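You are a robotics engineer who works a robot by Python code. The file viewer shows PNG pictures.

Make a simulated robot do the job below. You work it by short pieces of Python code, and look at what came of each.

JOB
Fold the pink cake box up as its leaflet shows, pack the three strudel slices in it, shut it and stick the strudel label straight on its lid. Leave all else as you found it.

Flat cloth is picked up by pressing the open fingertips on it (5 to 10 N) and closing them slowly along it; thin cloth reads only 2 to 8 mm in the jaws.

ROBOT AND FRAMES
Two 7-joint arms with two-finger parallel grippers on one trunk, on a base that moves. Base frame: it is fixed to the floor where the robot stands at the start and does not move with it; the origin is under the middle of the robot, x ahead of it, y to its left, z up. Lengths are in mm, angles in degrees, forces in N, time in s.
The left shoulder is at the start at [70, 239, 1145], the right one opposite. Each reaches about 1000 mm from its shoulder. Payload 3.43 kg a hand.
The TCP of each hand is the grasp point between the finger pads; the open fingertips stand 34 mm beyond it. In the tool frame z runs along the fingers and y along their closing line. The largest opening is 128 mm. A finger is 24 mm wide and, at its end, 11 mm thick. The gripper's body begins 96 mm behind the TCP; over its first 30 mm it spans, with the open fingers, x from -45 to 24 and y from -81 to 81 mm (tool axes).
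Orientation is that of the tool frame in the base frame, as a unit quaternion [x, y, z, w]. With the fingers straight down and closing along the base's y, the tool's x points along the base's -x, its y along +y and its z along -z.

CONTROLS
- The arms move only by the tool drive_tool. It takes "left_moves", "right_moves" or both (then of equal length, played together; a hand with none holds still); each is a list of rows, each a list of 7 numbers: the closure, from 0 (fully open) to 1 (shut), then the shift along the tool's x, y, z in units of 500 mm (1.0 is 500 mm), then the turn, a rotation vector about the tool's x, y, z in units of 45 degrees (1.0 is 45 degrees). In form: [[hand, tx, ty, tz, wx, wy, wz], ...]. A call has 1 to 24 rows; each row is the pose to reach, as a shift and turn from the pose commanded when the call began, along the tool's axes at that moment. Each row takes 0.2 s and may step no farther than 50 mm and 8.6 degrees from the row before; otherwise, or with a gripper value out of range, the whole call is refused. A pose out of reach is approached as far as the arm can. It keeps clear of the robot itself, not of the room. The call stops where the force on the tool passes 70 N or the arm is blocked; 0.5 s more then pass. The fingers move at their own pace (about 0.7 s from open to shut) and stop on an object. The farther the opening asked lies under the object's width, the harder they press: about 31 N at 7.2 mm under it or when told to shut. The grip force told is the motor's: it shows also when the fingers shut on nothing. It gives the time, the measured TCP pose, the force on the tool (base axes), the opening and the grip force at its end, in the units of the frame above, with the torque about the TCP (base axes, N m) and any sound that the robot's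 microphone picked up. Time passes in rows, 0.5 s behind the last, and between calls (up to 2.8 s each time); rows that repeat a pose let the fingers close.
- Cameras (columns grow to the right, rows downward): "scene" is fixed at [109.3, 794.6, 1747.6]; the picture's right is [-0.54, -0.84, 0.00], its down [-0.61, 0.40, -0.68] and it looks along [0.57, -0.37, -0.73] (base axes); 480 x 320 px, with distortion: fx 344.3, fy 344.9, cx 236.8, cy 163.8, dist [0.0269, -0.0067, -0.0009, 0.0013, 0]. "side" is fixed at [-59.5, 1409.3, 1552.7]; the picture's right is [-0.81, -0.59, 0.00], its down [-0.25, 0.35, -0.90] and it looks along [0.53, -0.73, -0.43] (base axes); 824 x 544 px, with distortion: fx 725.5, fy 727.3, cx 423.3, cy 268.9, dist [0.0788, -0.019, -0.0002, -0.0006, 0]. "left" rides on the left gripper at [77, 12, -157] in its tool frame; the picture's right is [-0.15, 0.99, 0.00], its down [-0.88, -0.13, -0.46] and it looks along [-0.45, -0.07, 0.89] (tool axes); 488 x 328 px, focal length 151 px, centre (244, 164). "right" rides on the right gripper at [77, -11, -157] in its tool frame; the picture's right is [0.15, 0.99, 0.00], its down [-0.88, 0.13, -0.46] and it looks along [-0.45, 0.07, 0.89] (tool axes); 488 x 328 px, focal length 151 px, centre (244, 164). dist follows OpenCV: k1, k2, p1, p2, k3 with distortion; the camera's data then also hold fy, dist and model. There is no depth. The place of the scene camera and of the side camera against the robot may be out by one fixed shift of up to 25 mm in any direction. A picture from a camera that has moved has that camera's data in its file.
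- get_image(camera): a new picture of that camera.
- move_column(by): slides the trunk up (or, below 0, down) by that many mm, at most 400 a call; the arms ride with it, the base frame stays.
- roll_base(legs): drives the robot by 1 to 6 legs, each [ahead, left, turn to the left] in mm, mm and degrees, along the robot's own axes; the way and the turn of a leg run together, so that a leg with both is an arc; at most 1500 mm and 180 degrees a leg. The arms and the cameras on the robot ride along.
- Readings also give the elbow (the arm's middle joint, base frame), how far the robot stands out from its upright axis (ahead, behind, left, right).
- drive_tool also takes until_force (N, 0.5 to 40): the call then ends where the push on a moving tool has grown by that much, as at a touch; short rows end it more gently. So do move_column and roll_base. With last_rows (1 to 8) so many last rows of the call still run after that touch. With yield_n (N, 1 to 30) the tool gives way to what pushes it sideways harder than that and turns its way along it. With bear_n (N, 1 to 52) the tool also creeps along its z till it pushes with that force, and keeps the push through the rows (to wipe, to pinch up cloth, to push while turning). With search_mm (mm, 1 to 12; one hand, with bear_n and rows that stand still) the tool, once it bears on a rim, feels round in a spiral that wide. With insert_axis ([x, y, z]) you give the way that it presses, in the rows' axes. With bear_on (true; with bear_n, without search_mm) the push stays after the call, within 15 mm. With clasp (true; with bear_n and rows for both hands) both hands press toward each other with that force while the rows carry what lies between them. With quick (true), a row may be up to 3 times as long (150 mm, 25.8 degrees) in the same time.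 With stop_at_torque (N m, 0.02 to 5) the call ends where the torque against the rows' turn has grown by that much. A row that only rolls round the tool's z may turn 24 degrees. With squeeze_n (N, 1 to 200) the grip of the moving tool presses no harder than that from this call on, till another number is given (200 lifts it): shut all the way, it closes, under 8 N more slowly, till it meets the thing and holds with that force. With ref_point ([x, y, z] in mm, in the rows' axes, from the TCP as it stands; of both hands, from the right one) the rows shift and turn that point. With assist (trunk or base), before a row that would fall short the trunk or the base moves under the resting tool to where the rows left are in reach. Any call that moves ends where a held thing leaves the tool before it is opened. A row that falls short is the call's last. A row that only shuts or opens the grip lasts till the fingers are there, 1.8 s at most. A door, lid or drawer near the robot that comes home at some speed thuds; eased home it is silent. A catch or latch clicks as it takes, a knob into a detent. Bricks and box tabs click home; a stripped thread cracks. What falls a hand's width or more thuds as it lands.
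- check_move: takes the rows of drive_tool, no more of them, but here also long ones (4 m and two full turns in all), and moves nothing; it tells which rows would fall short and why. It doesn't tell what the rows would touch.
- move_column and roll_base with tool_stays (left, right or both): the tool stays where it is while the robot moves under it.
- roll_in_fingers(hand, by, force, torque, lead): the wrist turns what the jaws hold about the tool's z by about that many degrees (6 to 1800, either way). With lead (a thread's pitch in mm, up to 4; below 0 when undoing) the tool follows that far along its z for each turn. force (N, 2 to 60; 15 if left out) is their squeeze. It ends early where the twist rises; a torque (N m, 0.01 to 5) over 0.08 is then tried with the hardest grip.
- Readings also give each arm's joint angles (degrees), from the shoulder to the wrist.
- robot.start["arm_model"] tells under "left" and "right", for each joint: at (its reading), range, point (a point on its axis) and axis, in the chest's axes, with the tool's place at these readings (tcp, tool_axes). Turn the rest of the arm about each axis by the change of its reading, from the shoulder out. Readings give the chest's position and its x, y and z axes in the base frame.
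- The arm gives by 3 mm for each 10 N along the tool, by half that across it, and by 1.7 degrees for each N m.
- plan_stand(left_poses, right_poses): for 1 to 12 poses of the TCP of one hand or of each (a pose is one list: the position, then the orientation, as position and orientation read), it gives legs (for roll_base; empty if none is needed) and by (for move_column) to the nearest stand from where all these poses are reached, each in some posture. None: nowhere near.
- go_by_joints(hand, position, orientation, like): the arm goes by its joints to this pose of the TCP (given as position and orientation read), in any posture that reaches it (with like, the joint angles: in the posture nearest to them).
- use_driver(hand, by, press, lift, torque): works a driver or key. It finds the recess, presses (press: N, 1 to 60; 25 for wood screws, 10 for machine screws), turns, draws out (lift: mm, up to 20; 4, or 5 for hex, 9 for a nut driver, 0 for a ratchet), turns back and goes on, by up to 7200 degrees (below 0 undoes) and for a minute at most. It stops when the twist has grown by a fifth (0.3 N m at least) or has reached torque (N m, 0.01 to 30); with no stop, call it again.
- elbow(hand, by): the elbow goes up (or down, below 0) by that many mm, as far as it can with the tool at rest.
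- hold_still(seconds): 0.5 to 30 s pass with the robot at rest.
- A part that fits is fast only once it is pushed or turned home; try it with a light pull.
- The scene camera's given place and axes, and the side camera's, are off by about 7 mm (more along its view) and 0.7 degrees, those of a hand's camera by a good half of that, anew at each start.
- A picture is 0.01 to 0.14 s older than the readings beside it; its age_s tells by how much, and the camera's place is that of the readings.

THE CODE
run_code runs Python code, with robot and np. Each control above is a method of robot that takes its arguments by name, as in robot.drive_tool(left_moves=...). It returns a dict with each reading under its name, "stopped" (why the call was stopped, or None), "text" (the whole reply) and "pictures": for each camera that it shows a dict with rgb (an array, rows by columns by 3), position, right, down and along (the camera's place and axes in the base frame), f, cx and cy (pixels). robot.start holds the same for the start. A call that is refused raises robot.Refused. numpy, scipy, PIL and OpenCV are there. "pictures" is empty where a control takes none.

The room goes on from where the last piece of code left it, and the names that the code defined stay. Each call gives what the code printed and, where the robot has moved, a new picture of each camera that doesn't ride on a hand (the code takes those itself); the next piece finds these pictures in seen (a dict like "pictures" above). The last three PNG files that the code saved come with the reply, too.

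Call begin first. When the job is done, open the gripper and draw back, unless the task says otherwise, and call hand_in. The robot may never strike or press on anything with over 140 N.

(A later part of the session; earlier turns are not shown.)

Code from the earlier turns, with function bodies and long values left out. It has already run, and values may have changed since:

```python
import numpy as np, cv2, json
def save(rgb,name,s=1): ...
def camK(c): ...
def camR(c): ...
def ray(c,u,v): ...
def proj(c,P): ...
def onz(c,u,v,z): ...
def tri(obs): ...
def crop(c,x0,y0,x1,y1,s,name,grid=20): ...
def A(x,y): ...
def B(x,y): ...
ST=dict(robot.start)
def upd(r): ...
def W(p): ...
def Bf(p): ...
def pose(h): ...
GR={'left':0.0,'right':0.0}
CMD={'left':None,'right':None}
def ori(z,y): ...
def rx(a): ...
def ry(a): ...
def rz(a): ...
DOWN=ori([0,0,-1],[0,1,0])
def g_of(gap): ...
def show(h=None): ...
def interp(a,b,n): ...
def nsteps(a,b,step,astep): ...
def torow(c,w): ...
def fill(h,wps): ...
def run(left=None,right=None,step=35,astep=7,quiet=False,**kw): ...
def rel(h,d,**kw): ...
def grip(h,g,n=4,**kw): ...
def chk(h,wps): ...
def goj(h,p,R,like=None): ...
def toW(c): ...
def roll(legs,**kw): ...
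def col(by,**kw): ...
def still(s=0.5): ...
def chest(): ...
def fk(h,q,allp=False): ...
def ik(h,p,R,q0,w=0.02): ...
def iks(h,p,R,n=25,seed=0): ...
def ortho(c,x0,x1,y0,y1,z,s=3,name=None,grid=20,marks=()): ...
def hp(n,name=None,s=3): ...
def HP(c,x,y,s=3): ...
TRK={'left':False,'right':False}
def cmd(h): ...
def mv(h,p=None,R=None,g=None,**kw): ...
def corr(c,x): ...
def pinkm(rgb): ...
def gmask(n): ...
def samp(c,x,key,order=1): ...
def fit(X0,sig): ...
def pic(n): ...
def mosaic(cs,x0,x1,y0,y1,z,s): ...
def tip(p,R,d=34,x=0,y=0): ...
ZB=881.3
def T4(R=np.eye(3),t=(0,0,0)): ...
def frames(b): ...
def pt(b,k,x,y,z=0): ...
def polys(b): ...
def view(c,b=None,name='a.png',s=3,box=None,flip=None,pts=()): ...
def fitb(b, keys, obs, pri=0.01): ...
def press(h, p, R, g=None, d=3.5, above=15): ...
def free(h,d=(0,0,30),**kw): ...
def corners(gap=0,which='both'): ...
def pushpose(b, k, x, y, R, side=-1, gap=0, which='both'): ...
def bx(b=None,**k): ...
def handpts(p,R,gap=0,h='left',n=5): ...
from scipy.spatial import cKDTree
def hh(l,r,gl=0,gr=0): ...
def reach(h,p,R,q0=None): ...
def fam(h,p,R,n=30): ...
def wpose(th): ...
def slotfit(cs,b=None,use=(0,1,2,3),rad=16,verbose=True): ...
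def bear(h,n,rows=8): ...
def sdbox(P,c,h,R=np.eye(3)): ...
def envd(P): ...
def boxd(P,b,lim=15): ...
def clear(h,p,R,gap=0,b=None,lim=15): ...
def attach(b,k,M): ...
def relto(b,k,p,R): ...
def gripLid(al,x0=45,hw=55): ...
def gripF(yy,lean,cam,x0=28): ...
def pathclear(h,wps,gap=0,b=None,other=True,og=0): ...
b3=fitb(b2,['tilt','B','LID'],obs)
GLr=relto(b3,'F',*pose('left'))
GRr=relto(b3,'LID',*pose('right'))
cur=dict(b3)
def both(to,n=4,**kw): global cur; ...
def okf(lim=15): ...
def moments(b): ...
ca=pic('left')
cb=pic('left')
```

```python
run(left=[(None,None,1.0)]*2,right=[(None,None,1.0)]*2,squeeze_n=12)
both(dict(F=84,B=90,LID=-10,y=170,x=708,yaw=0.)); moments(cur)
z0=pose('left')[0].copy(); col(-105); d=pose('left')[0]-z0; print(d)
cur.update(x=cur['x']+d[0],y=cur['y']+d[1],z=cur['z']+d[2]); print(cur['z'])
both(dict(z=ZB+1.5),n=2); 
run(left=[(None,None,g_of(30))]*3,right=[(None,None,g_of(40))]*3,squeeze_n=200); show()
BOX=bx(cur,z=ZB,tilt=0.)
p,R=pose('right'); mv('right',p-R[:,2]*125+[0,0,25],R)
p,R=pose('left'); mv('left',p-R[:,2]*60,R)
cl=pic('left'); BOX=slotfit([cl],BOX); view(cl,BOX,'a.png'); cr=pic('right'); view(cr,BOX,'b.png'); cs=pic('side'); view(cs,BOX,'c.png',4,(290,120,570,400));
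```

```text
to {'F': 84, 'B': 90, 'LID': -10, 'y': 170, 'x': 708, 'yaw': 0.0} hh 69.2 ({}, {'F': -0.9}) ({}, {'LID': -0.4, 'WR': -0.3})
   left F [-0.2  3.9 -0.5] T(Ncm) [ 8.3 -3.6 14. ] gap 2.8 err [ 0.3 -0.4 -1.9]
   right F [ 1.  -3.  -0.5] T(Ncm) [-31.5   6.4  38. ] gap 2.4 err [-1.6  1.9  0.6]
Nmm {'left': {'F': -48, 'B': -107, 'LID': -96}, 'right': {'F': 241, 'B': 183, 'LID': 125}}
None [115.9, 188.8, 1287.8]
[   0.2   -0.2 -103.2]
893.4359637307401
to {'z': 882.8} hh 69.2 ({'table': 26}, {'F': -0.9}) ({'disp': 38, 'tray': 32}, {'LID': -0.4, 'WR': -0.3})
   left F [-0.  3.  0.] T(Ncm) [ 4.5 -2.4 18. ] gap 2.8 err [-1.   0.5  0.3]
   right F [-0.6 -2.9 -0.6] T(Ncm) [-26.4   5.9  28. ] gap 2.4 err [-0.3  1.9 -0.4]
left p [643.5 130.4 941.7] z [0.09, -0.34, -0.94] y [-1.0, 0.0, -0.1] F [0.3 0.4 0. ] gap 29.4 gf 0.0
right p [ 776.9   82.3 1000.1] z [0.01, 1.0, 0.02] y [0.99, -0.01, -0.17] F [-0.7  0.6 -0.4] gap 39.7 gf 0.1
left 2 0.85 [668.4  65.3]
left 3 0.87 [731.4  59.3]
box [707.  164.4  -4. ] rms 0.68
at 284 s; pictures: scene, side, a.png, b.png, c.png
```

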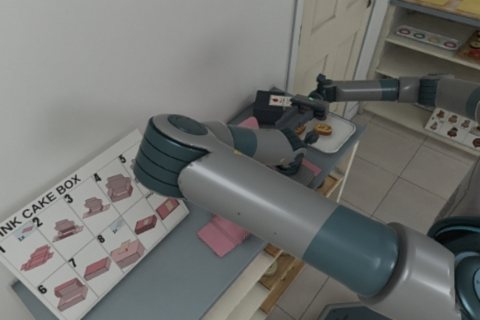

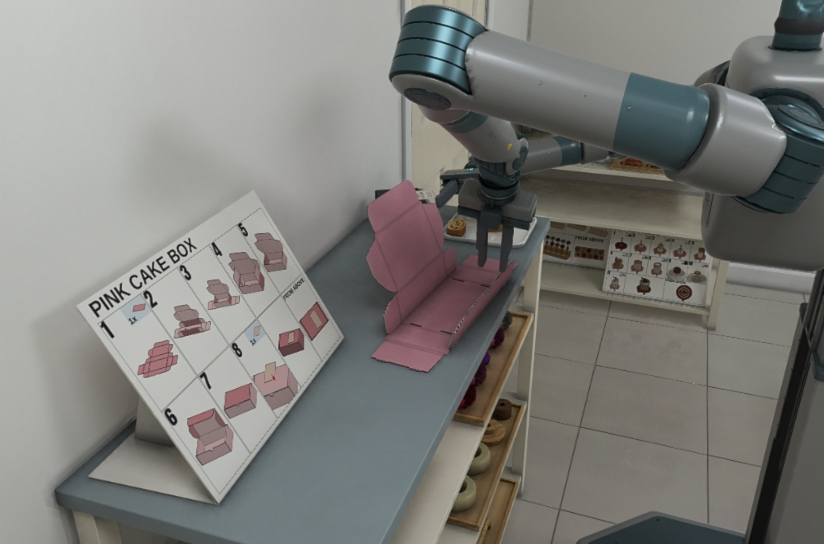

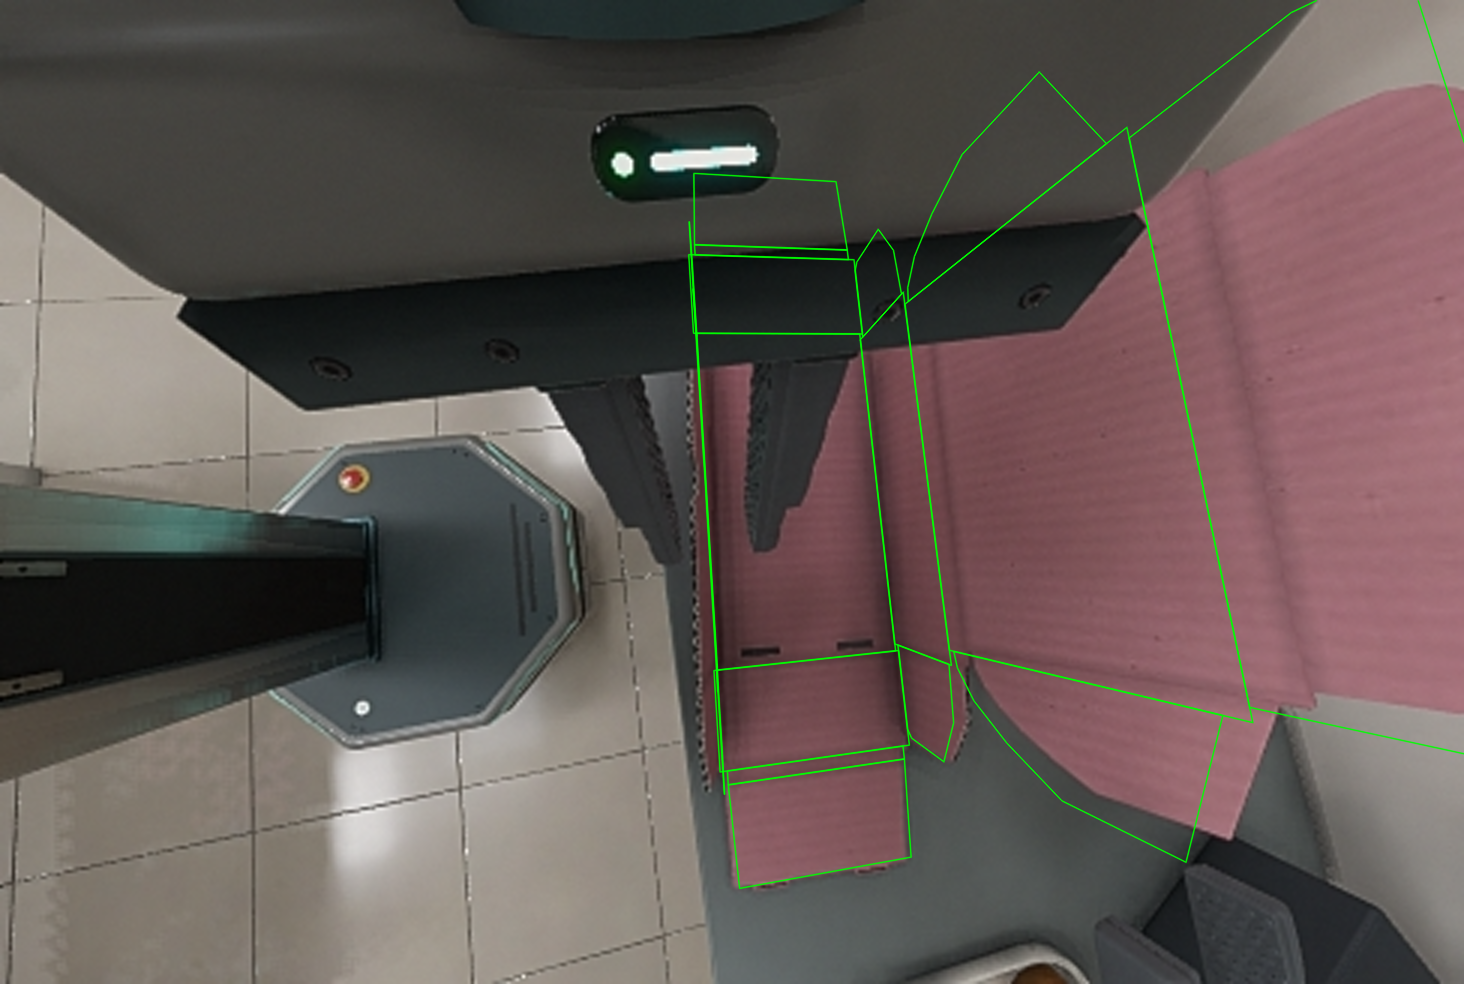

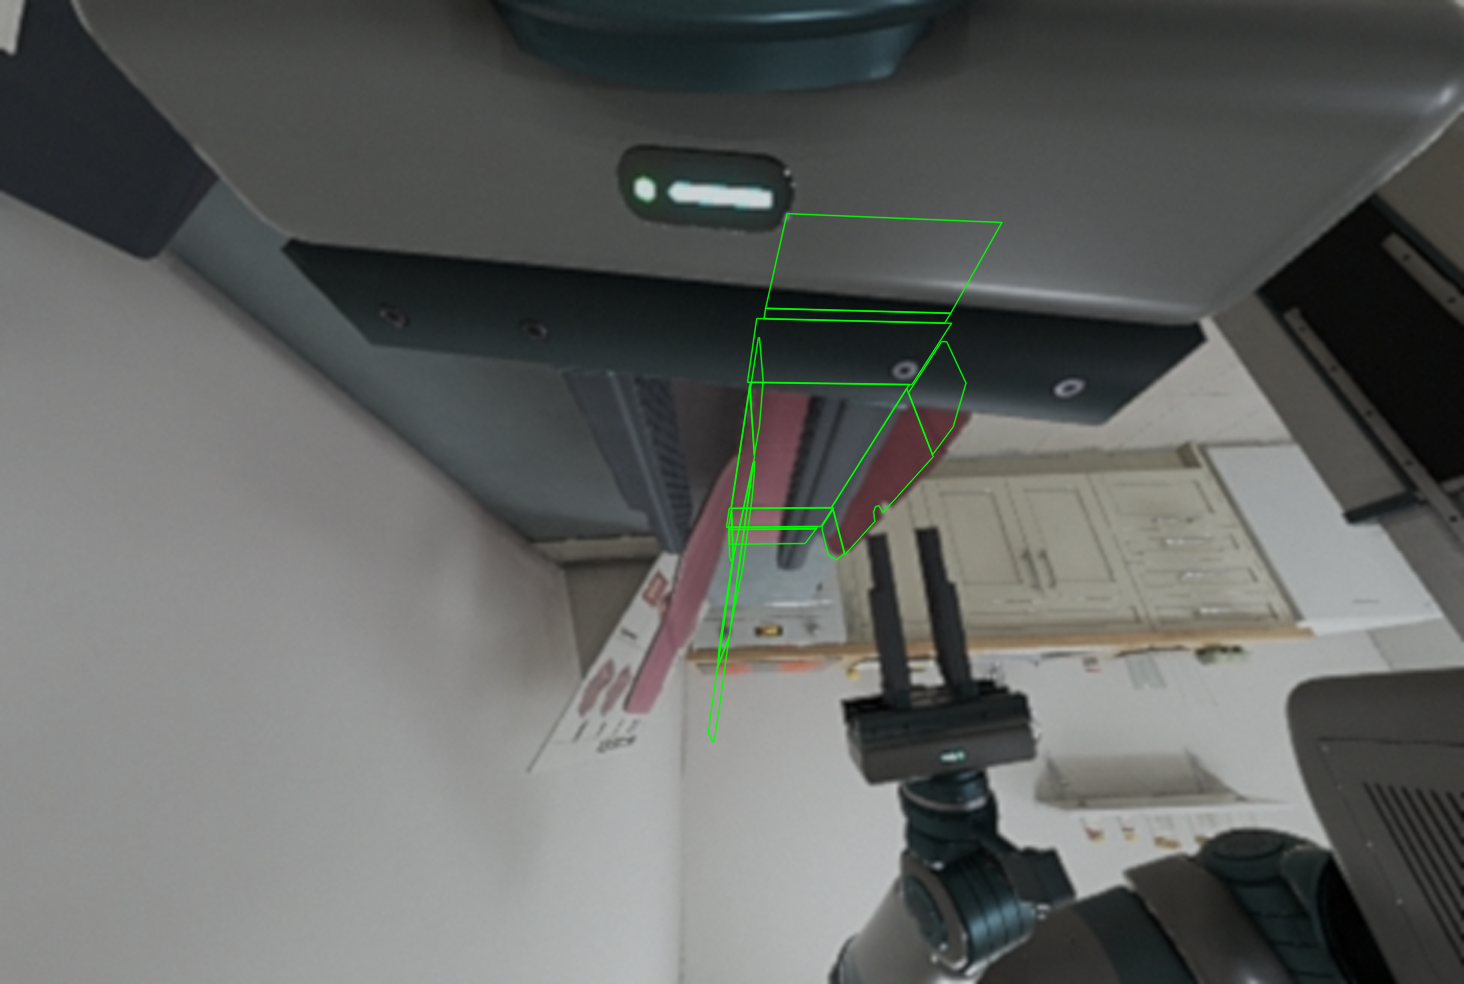

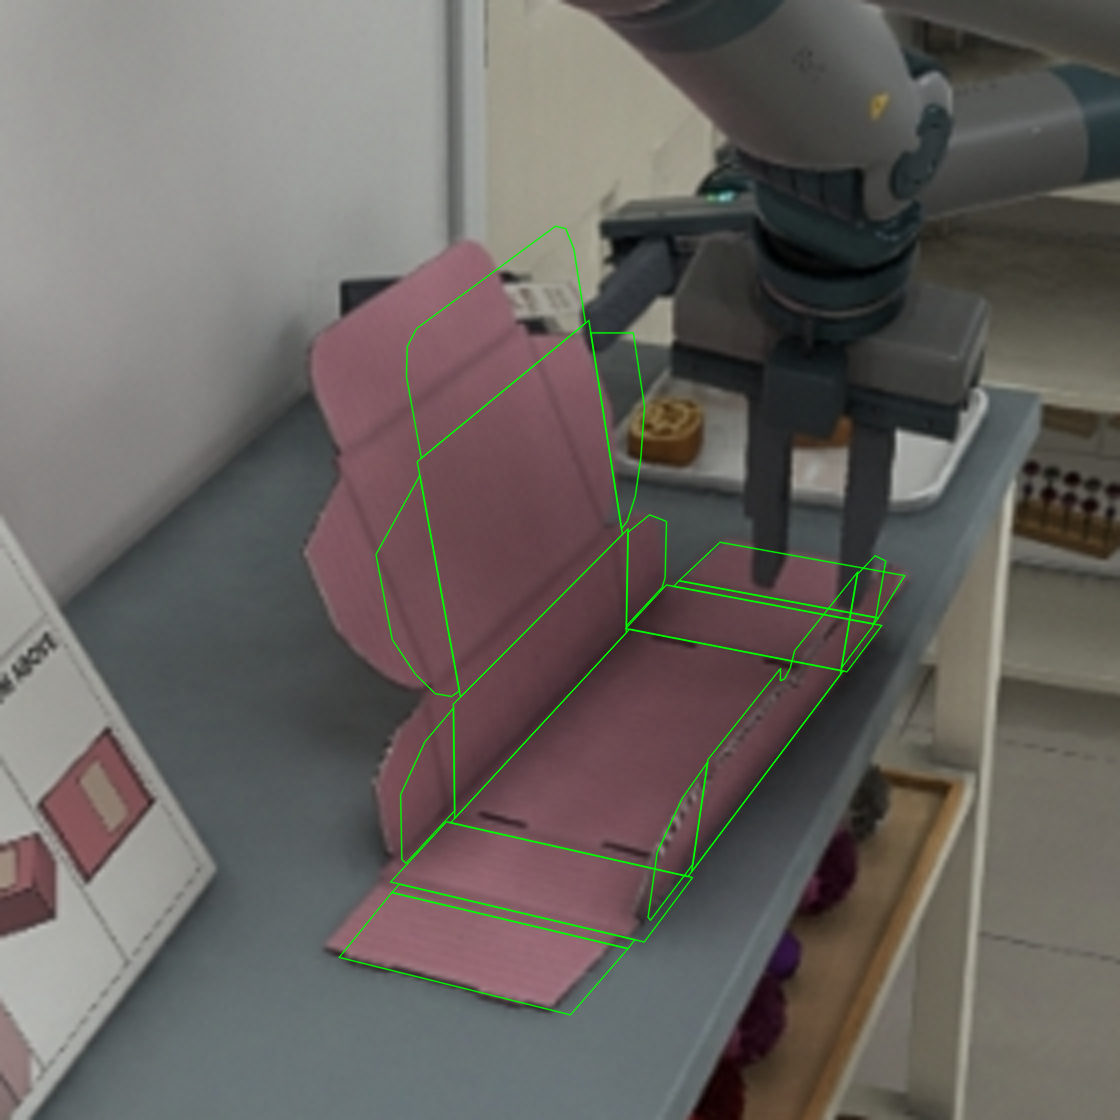

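```python
BOX.update(yaw=-5.,B=82.,LID=-11.,F=76.)
wps=[([620,190,1050],None),([620,200,1060],rz(45)@ry(-10)@DOWN),([650,165,1010],rz(-5)@ry(-20)@DOWN,g_of(100))]
pathclear('left',wps,30,BOX); run(left=wps)
mv('right',[780,-70,1060],None,1.0)
cl=pic('left'); BOX=slotfit([cl],BOX,rad=20); view(cl,BOX,'a.png',3,(60,80,430,328)); cs=pic('side'); view(cs,BOX,'c.png',4,(340,160,550,390));
```

```text
env {} box {} hands 174
left 0 0.82 [688.3 268.5]
left 2 0.84 [670.   65.2]
box [710.  164.1  -5.1] rms 0.1
at 290 s; pictures: scene, side, a.png, c.png
```

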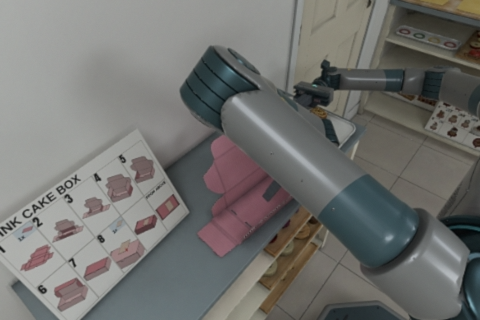

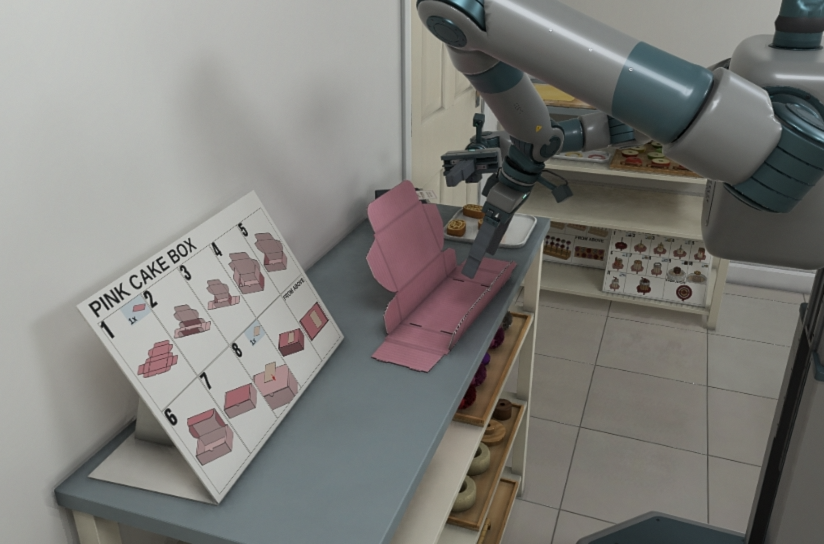

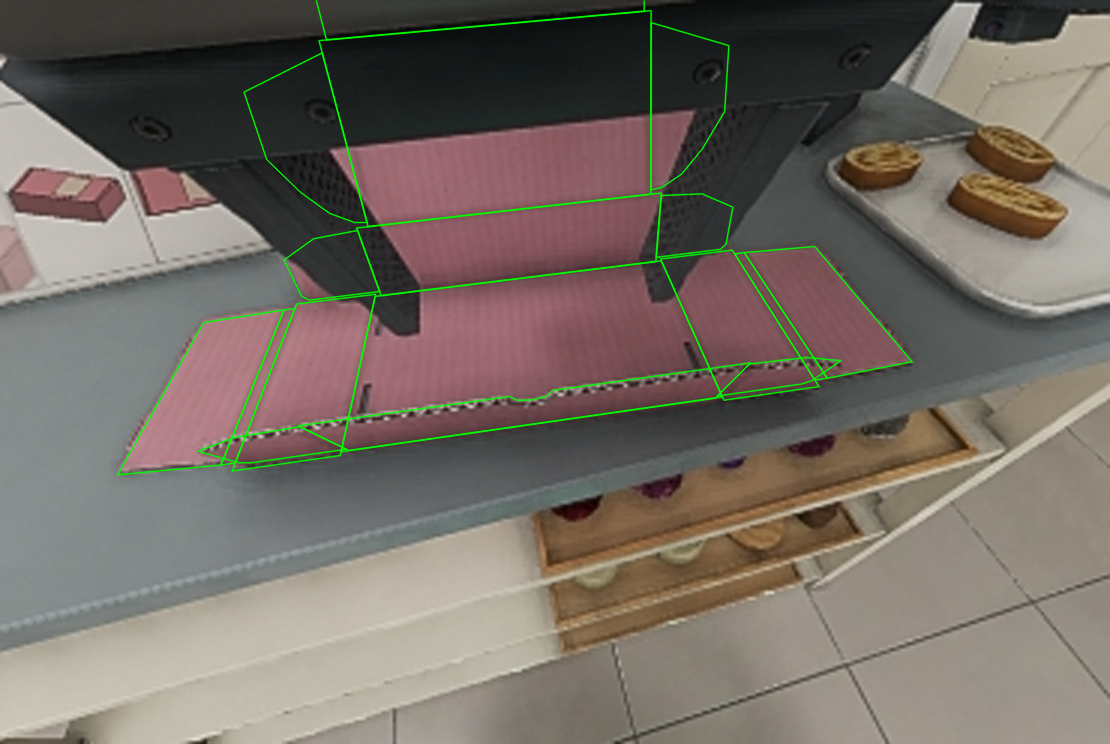

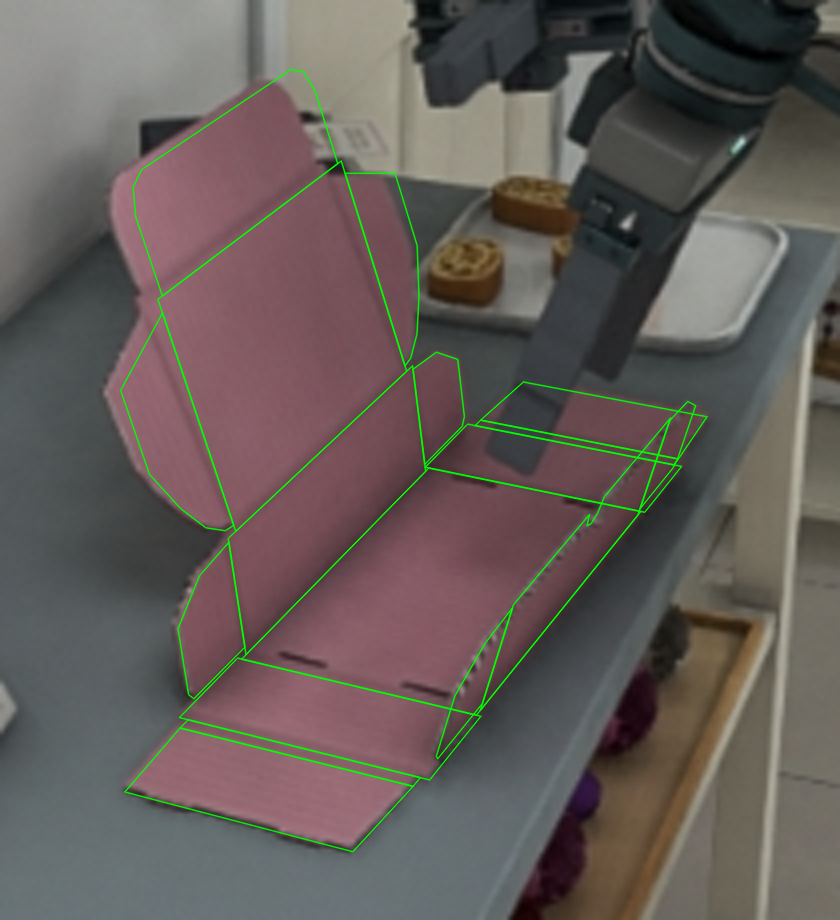

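```python
BOX.update(F=74.,B=81.,LID=-14.)
def bp(x,y,b=None): return pt(BOX if b is None else b,'base',x,y)[:2]
def RB(b=None): return rz((BOX if b is None else b)['yaw'])
def dirR(az,el,roll):
    # tool z points to azimuth az, el degrees below level; roll 0: camera on top
    z=np.array([np.cos(np.radians(az))*np.cos(np.radians(el)),np.sin(np.radians(az))*np.cos(np.radians(el)),-np.sin(np.radians(el))])
    y=np.array([np.sin(np.radians(az)),-np.cos(np.radians(az)),0]); return ori(z,y)@rz(roll)
print(dirR(90,20,0)[:,0])
RHl=RB()@ry(-38)@DOWN
ph=tip([*bp(0,-20),890],RHl)
for a in (81,130): print('holder',clear('left',ph,RHl,100,bx(B=a),25))
for az in (105,120,135):
  for el in (20,30,40):
    for ro in (0,):
        R=RB()@dirR(az,el,ro); out=[]
        for a in (76,130):
            p=pushpose(bx(B=a),'B',44,-70,R); P=handpts(p,R,0,'right',4); P=P[(P-p)@R[:,2]<10]
            out.append((envd(P),boxd(P,bx(B=max(a,81)),12),hh((ph,RHl),(p,R),100,0)))
        print(az,el,out)
```

```text
[0.  0.3 0.9]
holder ({'table': 3}, {'base': 0.1, 'F': 16.2})
holder ({'table': 3}, {'base': 0.1, 'F': 16.2, 'LID': 16.3, 'T': 16.4, 'WR': 17.0})
105 20 [({'table': 31, 'disp': -4, 'tray': 26}, {'B': 6.5, 'BR': 6.5, 'LID': 10.0, 'WR': 7.0}, 63.5), ({'disp': 23}, {'B': 10.6}, 28.5)]
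105 30 [({'table': 37, 'disp': 37}, {'B': 5.9, 'BR': 6.6, 'LID': 6.2, 'WR': 3.4}, 64.5), ({}, {}, 28.5)]
105 40 [({}, {'B': 6.4, 'BR': 7.0, 'LID': 1.2, 'WR': -1.1}, 65.4), ({}, {}, 28.5)]
120 20 [({'table': 30, 'disp': -5, 'tray': 25}, {}, 64.9), ({'disp': 18}, {}, 28.5)]
120 30 [({'table': 36, 'disp': 36}, {'LID': 12.0, 'WR': 11.4}, 66.0), ({}, {}, 28.5)]
120 40 [({}, {'B': 11.3, 'LID': 7.5, 'WR': 7.4}, 66.5), ({}, {}, 28.6)]
135 20 [({'table': 30, 'wall': 19, 'disp': -3, 'tray': 32}, {}, 65.8), ({'disp': 18}, {}, 28.5)]
135 30 [({'table': 36, 'wall': 29, 'disp': 37}, {}, 66.4), ({}, {}, 28.5)]
135 40 [({}, {}, 66.4), ({}, {}, 28.9)]
at 290 s; pictures: none, as the robot has not moved
```

```python
def bear(h,n,rows=8,d=(0,0,-1)):
    TRK[h]=False; ax=pose(h)[1].T@np.array(d,float)
    r=upd(robot.drive_tool(**{h+'_moves':[[GR[h],0,0,0,0,0,0]]*rows},bear_n=n,bear_on=True,insert_axis=list(map(float,ax)))); CMD[h]=None
    if r['stopped']: print(r['stopped'])
    show(h); return r
def hold(h,p,R,g=None,n=18,above=70,back=None):
    TRK[h]=False
    gap=ST[h+'_finger_gap'] if g is None else (1-g)*128
    low=min((R@np.array([x,y,34.]))[2] for x in(-12,12) for y in (-gap/2-11,gap/2+11))
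    t=tip([p[0],p[1],0],R); t[2]=882.7-low
    up=np.array([0,0,1.]) if back is None else np.array(back,float)
    run(**{h:[(t+up*above,R,g),(t+up*8,R)]}); mv(h,t+[0,0,4],R)
    r=mv(h,t+[0,0,-6],R,step=2,until_force=3,quiet=True); print('touch dz',round(pose(h)[0][2]-t[2],1),bool(r['stopped']))
    bear(h,n)
hold('left',bp(1,-20),RHl,g_of(100),n=18,back=[-0.2,0,1])
RPb=RB()@dirR(120,35,0)
def pB(a,x=44): return pushpose(bx(B=a),'B',x,-70,RPb)
wps=[([830,-40,1040],RPb),(pB(70)-RPb[:,2]*70,RPb),(pB(70),RPb)]
pathclear('right',wps,0,BOX,og=100); r=chk('right',wps+[(pB(128),RPb)])
```

```text
touch dz -0.7 True
left p [685.2 146.  915.3] z [0.63, -0.05, -0.78] y [0.09, 1.0, -0.0] F [-0.7  0.5 17.8] gap 100.2 gf 0.1
env {'table': 23} box {'WR': 10.4, 'LID': 14.3, 'B': 8.4, 'BR': 19.4} hands 75
every row is in reach
at 295 s; pictures: scene, side
```

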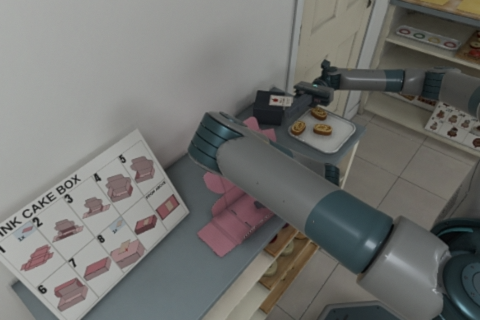

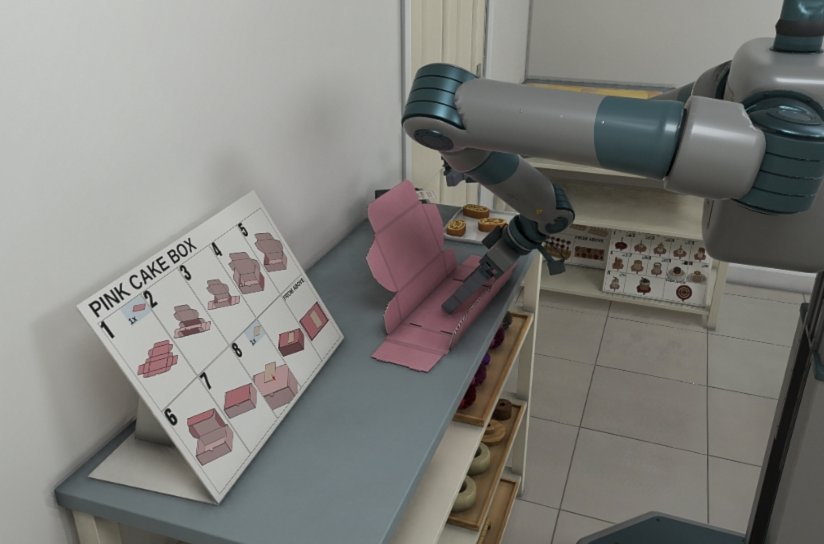

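```python
def armd(h,b):
    e=W(ST[h+'_elbow']); p,R=pose(h); w=p-R[:,2]*236; s=fk(h,ST[h+'_joint angles'],True)[2][1]
    S=np.vstack([np.linspace(s,e,20),np.linspace(e,w,20)]); P=np.vstack([np.linspace(a,c,8) for V in polys(b).values() for a,c in zip(V,np.roll(V,1,0))])
    return round(float(cKDTree(S).query(P)[0].min())),e
print(armd('left',bx(B=130)))
run(right=wps); show('right')
run(right=[(pB(a),RPb) for a in (80,90,100,110)],step=6); show()
for a in (120,128):
    mv('right',pB(a),RPb,step=3); print(a,W(ST['right_ft_force']),W(ST['left_ft_force']))
still(3); print(W(ST['right_ft_force']))
cl=pic('left'); view(cl,bx(B=128),'a.png',3,(60,80,430,328)); view(pic('side'),bx(B=128),'b.png',4,(340,160,550,390))
run(right=[(pB(a),RPb) for a in (110,90,72)],step=8); still(2)
view(pic('side'),bx(B=90),'c.png',4,(340,160,550,390));
```

```text
(115, array([ 659.6,  390.4, 1314.9]))
right p [804.1  59.8 932.3] z [-0.34, 0.74, -0.57] y [0.91, 0.42, 0.0] F [-0.7  0.5  0.3] gap 0.2 gf 23.7
left p [685.2 146.  915.3] z [0.63, -0.05, -0.78] y [0.08, 1.0, 0.0] F [-0.8  0.9 17. ] gap 100.2 gf 0.2
right p [769.5  69.9 943.5] z [-0.34, 0.74, -0.57] y [0.91, 0.42, -0.0] F [ 2.8 -1.  -0.7] gap 0.2 gf 23.9
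120 [ 4.9 -1.5 -0.3] [-0.5  1.2 17.5]
128 [ 5.5 -2.8  0. ] [-2.6  1.5 16.6]
[ 5.3 -2.9 -1.1]
at 310 s; pictures: scene, side, a.png, b.png, c.png
```

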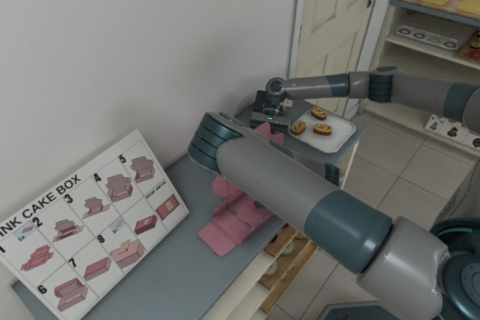

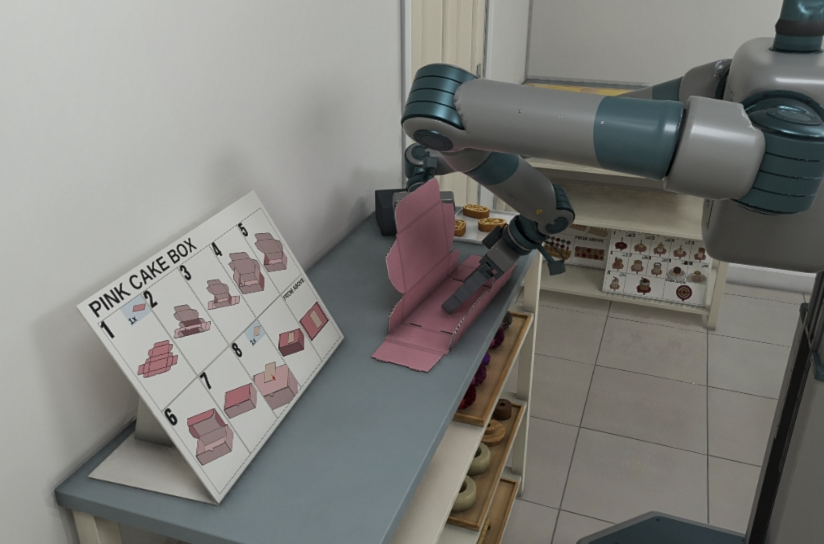

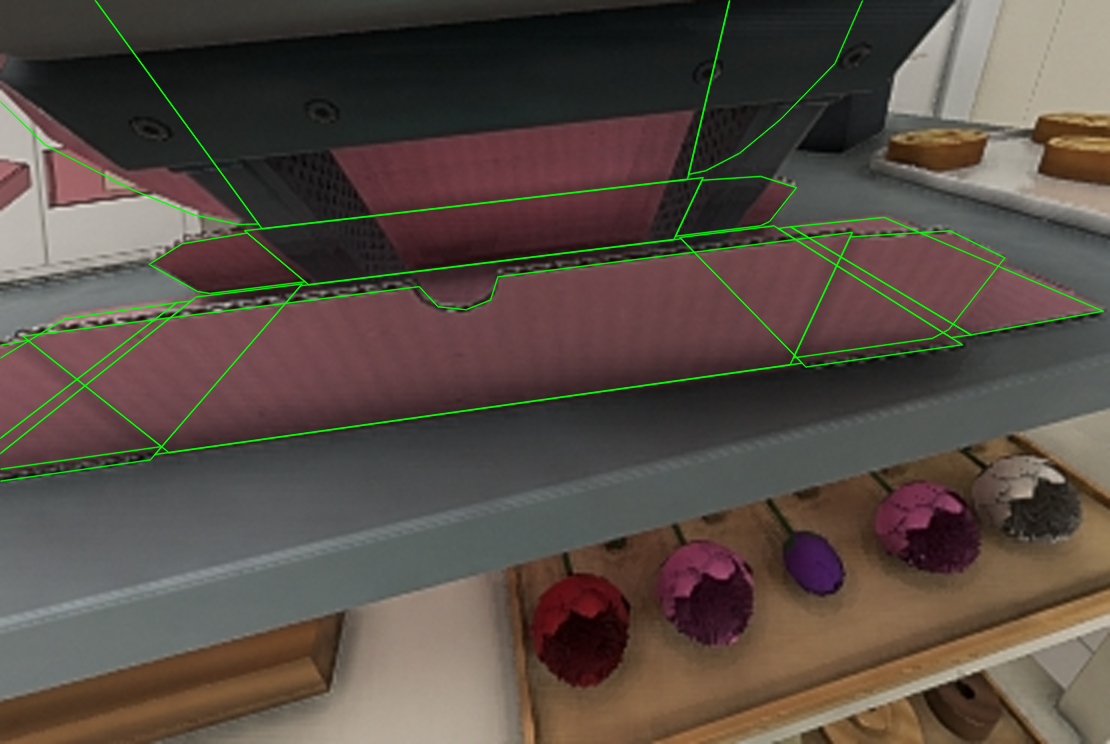

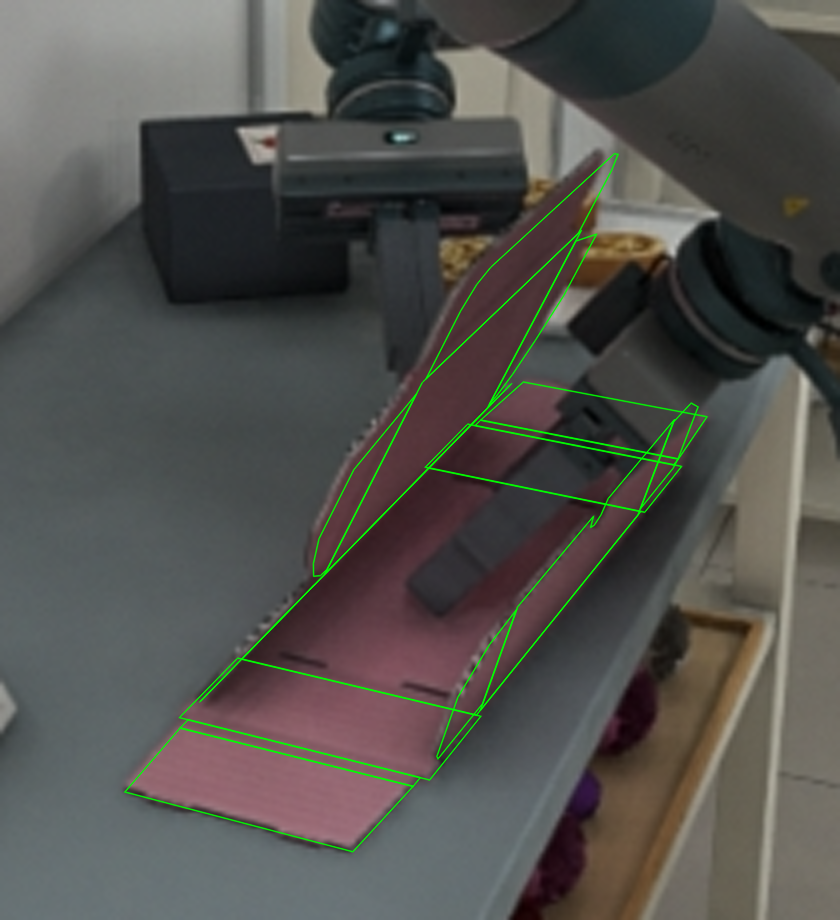

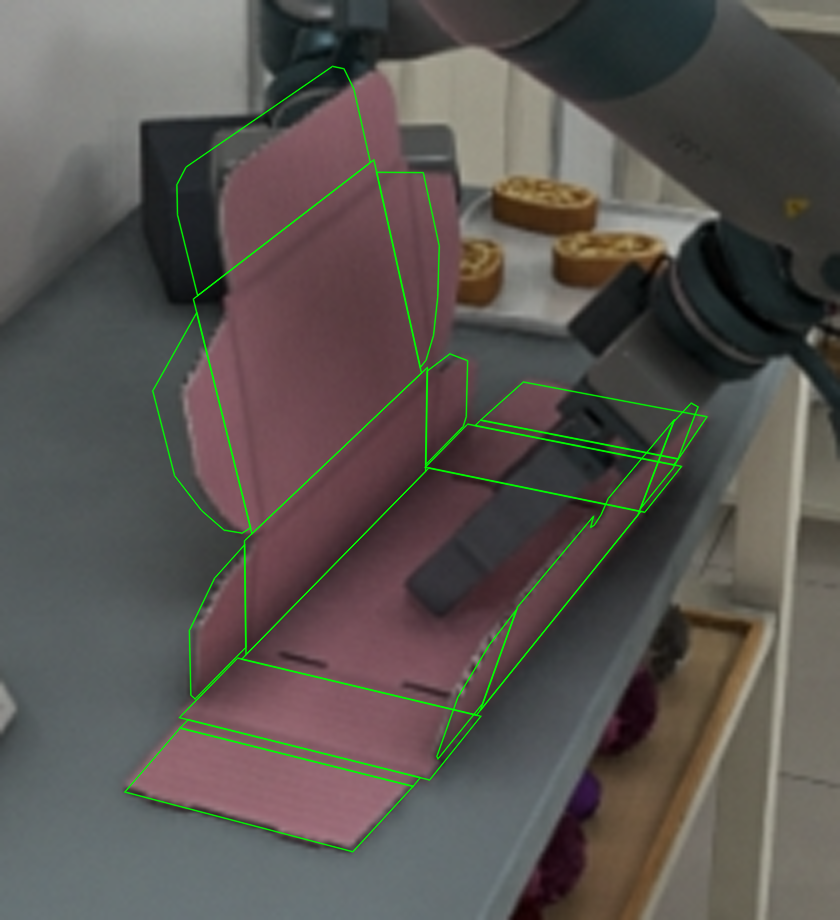

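```python
BOX.update(B=96.)
RHr=RB()@rx(38)@DOWN
wps=[(pB(70)-RPb[:,2]*90,RPb),([790,-40,1040],RPb),([730,-30,1040],RB()@rz(-80)@rx(0)@ry(-20)@DOWN if False else RB()@dirR(90,52,40)),([715,20,1010],RHr)]
pathclear('right',wps,0,BOX,og=100)
RP=RB()@rz(-15)@ry(-45)@DOWN
def pF(a,x=49): return pushpose(bx(F=a),'F',x,28,RP)
wl=[(pose('left')[0]+[-15,0,75],None),([600,150,990],RP,1.0),(pF(55)+[-10,0,20],RP),(pF(58),RP)]
pathclear('left',wl,100,BOX); chk('left',wl); chk('right',wps)
ph=tip([*bp(2,-35),890],RHr); print(clear('right',ph,RHr,0,bx(F=125),20),hh((pF(125),RP),(ph,RHr)))
```

```text
env {'table': 30} box {'WR': 12.0} hands 60
env {'table': 14} box {'base': 11.3, 'F': 0.9} hands 67
left hand would fall short: row 2, 3 (row 2: joint 4 at its end (1 is at the shoulder); short by 5.0 mm and 1.0 degrees; another posture of the arm reaches the last pose; with assist the robot looks for a place from which the rows are in reach)
every row is in reach
({'table': 3}, {'base': 0.7, 'F': 13.6, 'LID': 13.2, 'T': 17.1, 'WR': 9.0}) 23.7
at 310 s; pictures: scene, side
```

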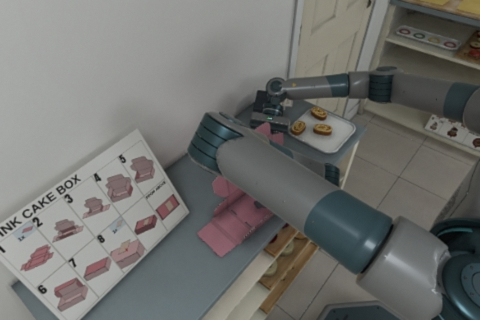

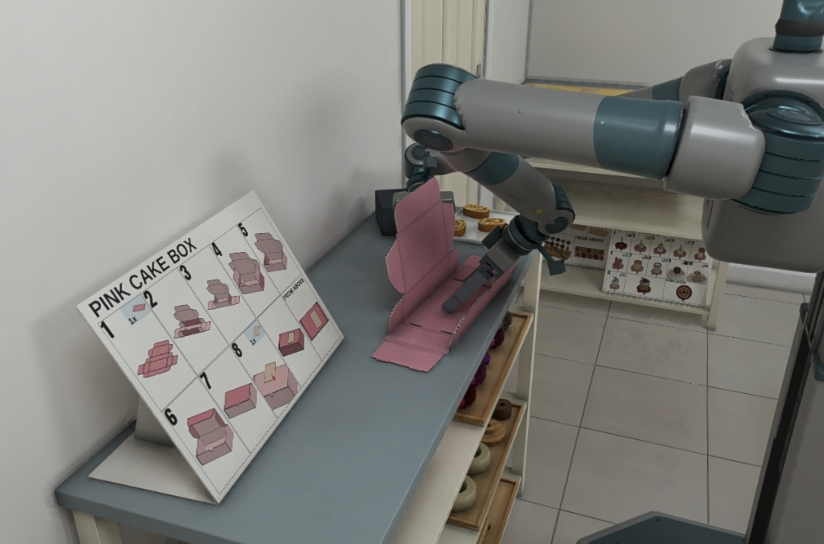

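```python
TRK['left']=False
mv('left',pose('left')[0]+[-12,0,85]); run(right=wps[:2])
roll([[-60,0,0]])
mv('left',[590,190,990],RP,1.0)
run(right=wps[2:]); 
BOX=slotfit([pic('right')],BOX)
hold('right',bp(2,-35),RHr,1.0,n=18,above=50,back=[0,-.4,1])
wl=[(pF(55)+[-10,0,20],RP),(pF(58),RP)]
pathclear('left',wl,0,BOX); r=chk('left',wl+[(pF(125),RP)])
if 'every' in r['text']:
    run(left=wl); run(left=[(pF(a),RP) for a in (75,90,105,115)],step=6); mv('left',pF(123),RP,step=3); still(2); show()
    view(pic('right'),bx(F=123),'a.png',2)
    run(left=[(pF(a),RP) for a in (105,85,65)],step=8); still(2)
    cr=pic('right'); view(cr,bx(F=90),'b.png',3,(60,80,430,328)); cs=pic('side'); view(cs,bx(F=90),'c.png',4,(340,160,550,390))
```

```text
short left 4.6
None [54.1, 170.6, 16.6]
right 2 0.86 [667.8  66.4]
too few slots
touch dz -0.3 True
right p [706.6 108.1 914.4] z [0.06, 0.62, -0.78] y [0.07, 0.78, 0.63] F [-2.6 -2.1 18.4] gap 0.2 gf 24.7
env {'table': 27} box {'F': 13.4} hands 78
every row is in reach
left p [643.  141.7 941.6] z [0.66, -0.25, -0.71] y [0.35, 0.94, 0.0] F [-4.4  1.1 -0.7] gap 0.1 gf 24.3
right p [708.7 106.1 914.5] z [0.06, 0.62, -0.78] y [0.07, 0.78, 0.63] F [ 0.3 -1.  16.6] gap 0.2 gf 24.4
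at 342 s; pictures: scene, side, a.png, b.png, c.png
```

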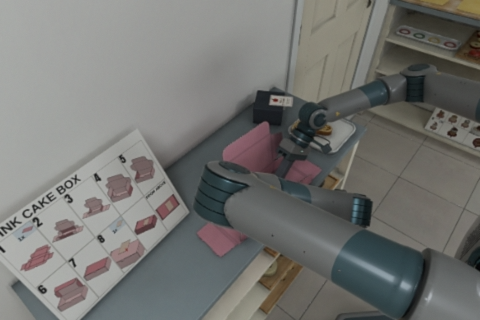

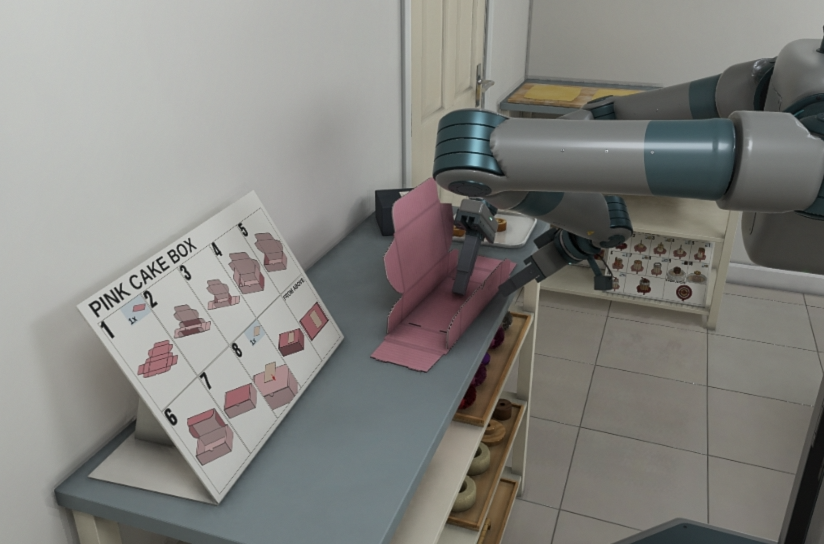

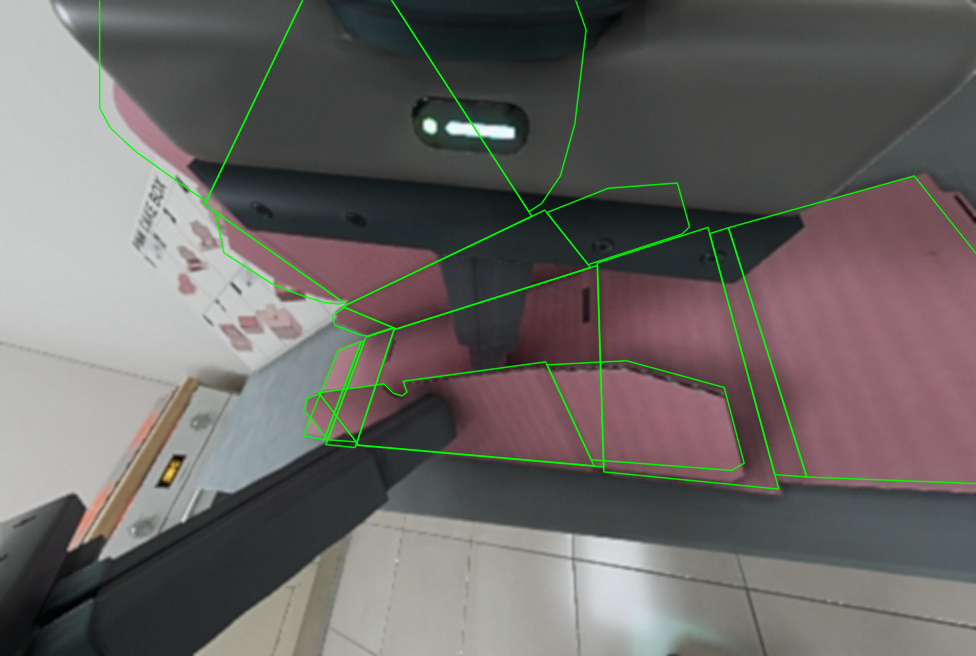

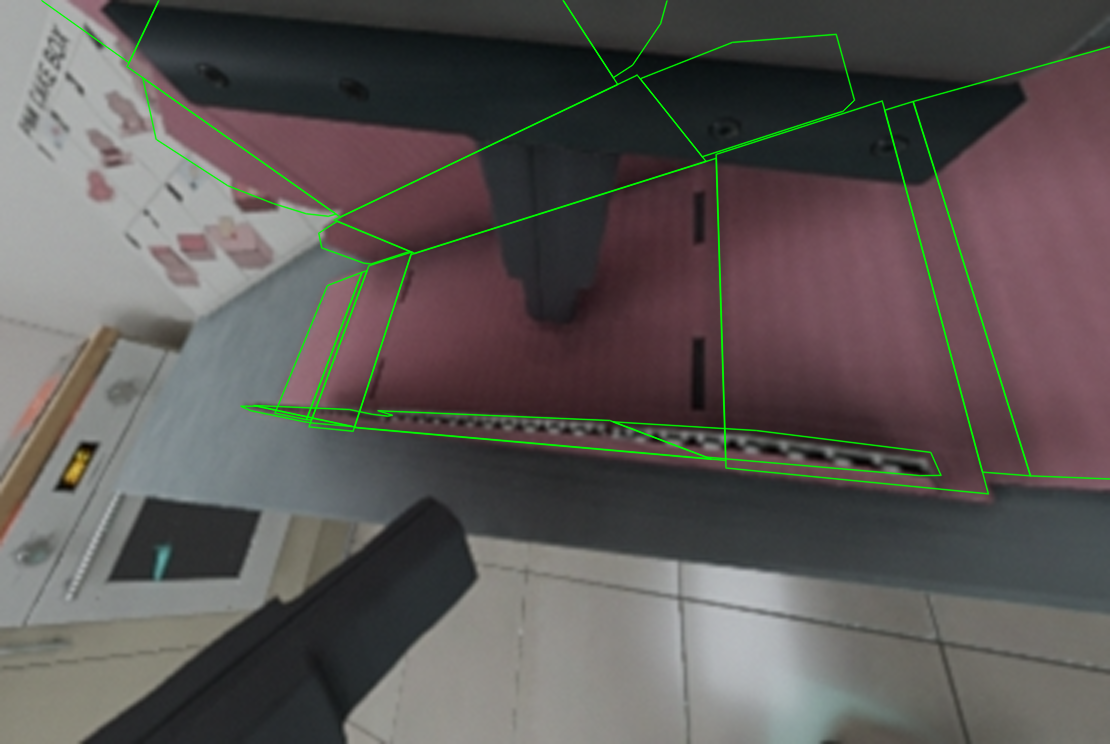

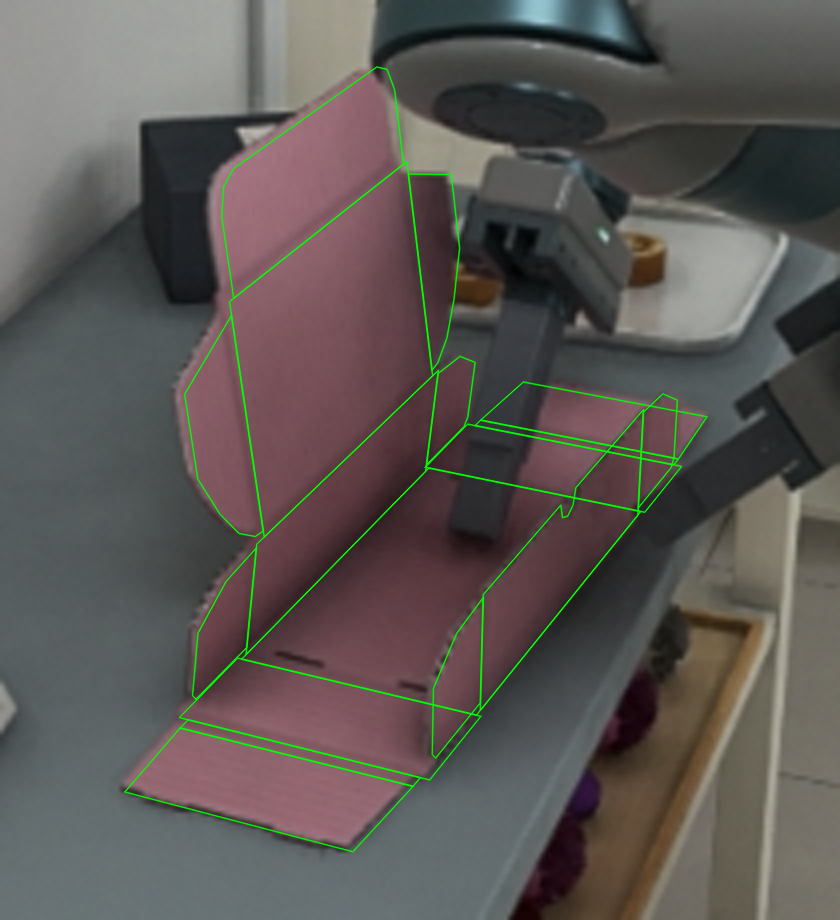

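```python
BOX.update(F=88.,B=93.5,x=710.5)
def earp(k,a,R,x=43,h=18):
    sg=1 if k in('FL','BR') else -1
    return pushpose(bx(**{k:a}),k,x,sg*h,R)
def earchk(h,k,R,angs=(-20,0,30,60,90,125)):
    o='left' if h=='right' else 'right'
    for a in angs:
        p=earp(k,a,R); P=handpts(p,R,0,h,4); D=boxd(P,bx(**{k:max(a,0)}),14)
        print(k,a,p,envd(P),D,hh(*([(p,R),pose(o)] if h=='left' else [pose(o),(p,R)])))
RE=RB()@rx(-20)@ry(-8)@DOWN
earchk('left','FL',RE)
RE2=RB()@rx(-42)@ry(5)@DOWN
earchk('left','BL',RE2)
chk('left',[([610,250,1000],RP),(earp('FL',-25,RE)+[0,0,70],RE),(earp('FL',-25,RE),RE),(earp('FL',125,RE),RE),(earp('FL',60,RE)+[0,30,60],RE2),(earp('BL',-20,RE2),RE2),(earp('BL',125,RE2),RE2)]);
```

```text
FL -20 [632.  318.7 932.1] {'table': 15} {} 166.1
FL 0 [647.9 330.1 929.1] {'table': 12} {'FL': 0.0, 'SL': 12.8} 174.7
FL 30 [669.9 332.6 926.4] {'table': 9} {'FL': -0.0, 'SL': 7.2, 'RL': 9.1} 173.7
FL 60 [685.  316.2 926.9] {'table': 10} {'FL': -0.0, 'SL': 7.4} 156.7
FL 90 [703.8 294.1 929. ] {'table': 12} {'FL': 0.0, 'SL': 9.6} 135.3
FL 125 [703.7 269.2 930. ] {'table': 13} {'base': 10.5, 'FL': 0.0, 'SL': 12.7} 110.5
BL -20 [813.1 315.6 931. ] {'table': 18, 'leaf': 7} {} 169.4
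BL 0 [799.3 325.6 925.1] {'table': 12, 'leaf': 16} {'BL': 0.0, 'SL': 10.8} 172.8
BL 30 [778.1 331.3 915.8] {'table': 2, 'leaf': 31} {'BL': 0.0, 'SL': 0.1, 'RL': 7.2, 'IL': 12.9} 172.0
BL 60 [760.1 318.3 914.2] {'table': 1} {'BL': 0.0, 'WL': 13.4, 'SL': -1.1} 156.1
BL 90 [737.1 300.3 914.7] {'table': 1} {'base': 7.7, 'BL': 0.0, 'WL': 3.1, 'SL': -1.1} 134.8
BL 125 [733.3 275.6 915.7] {'table': 2} {'base': -0.1, 'BL': -0.0, 'WL': 0.9, 'SL': 8.3} 109.9
every row is in reach
at 342 s; pictures: scene, side
```

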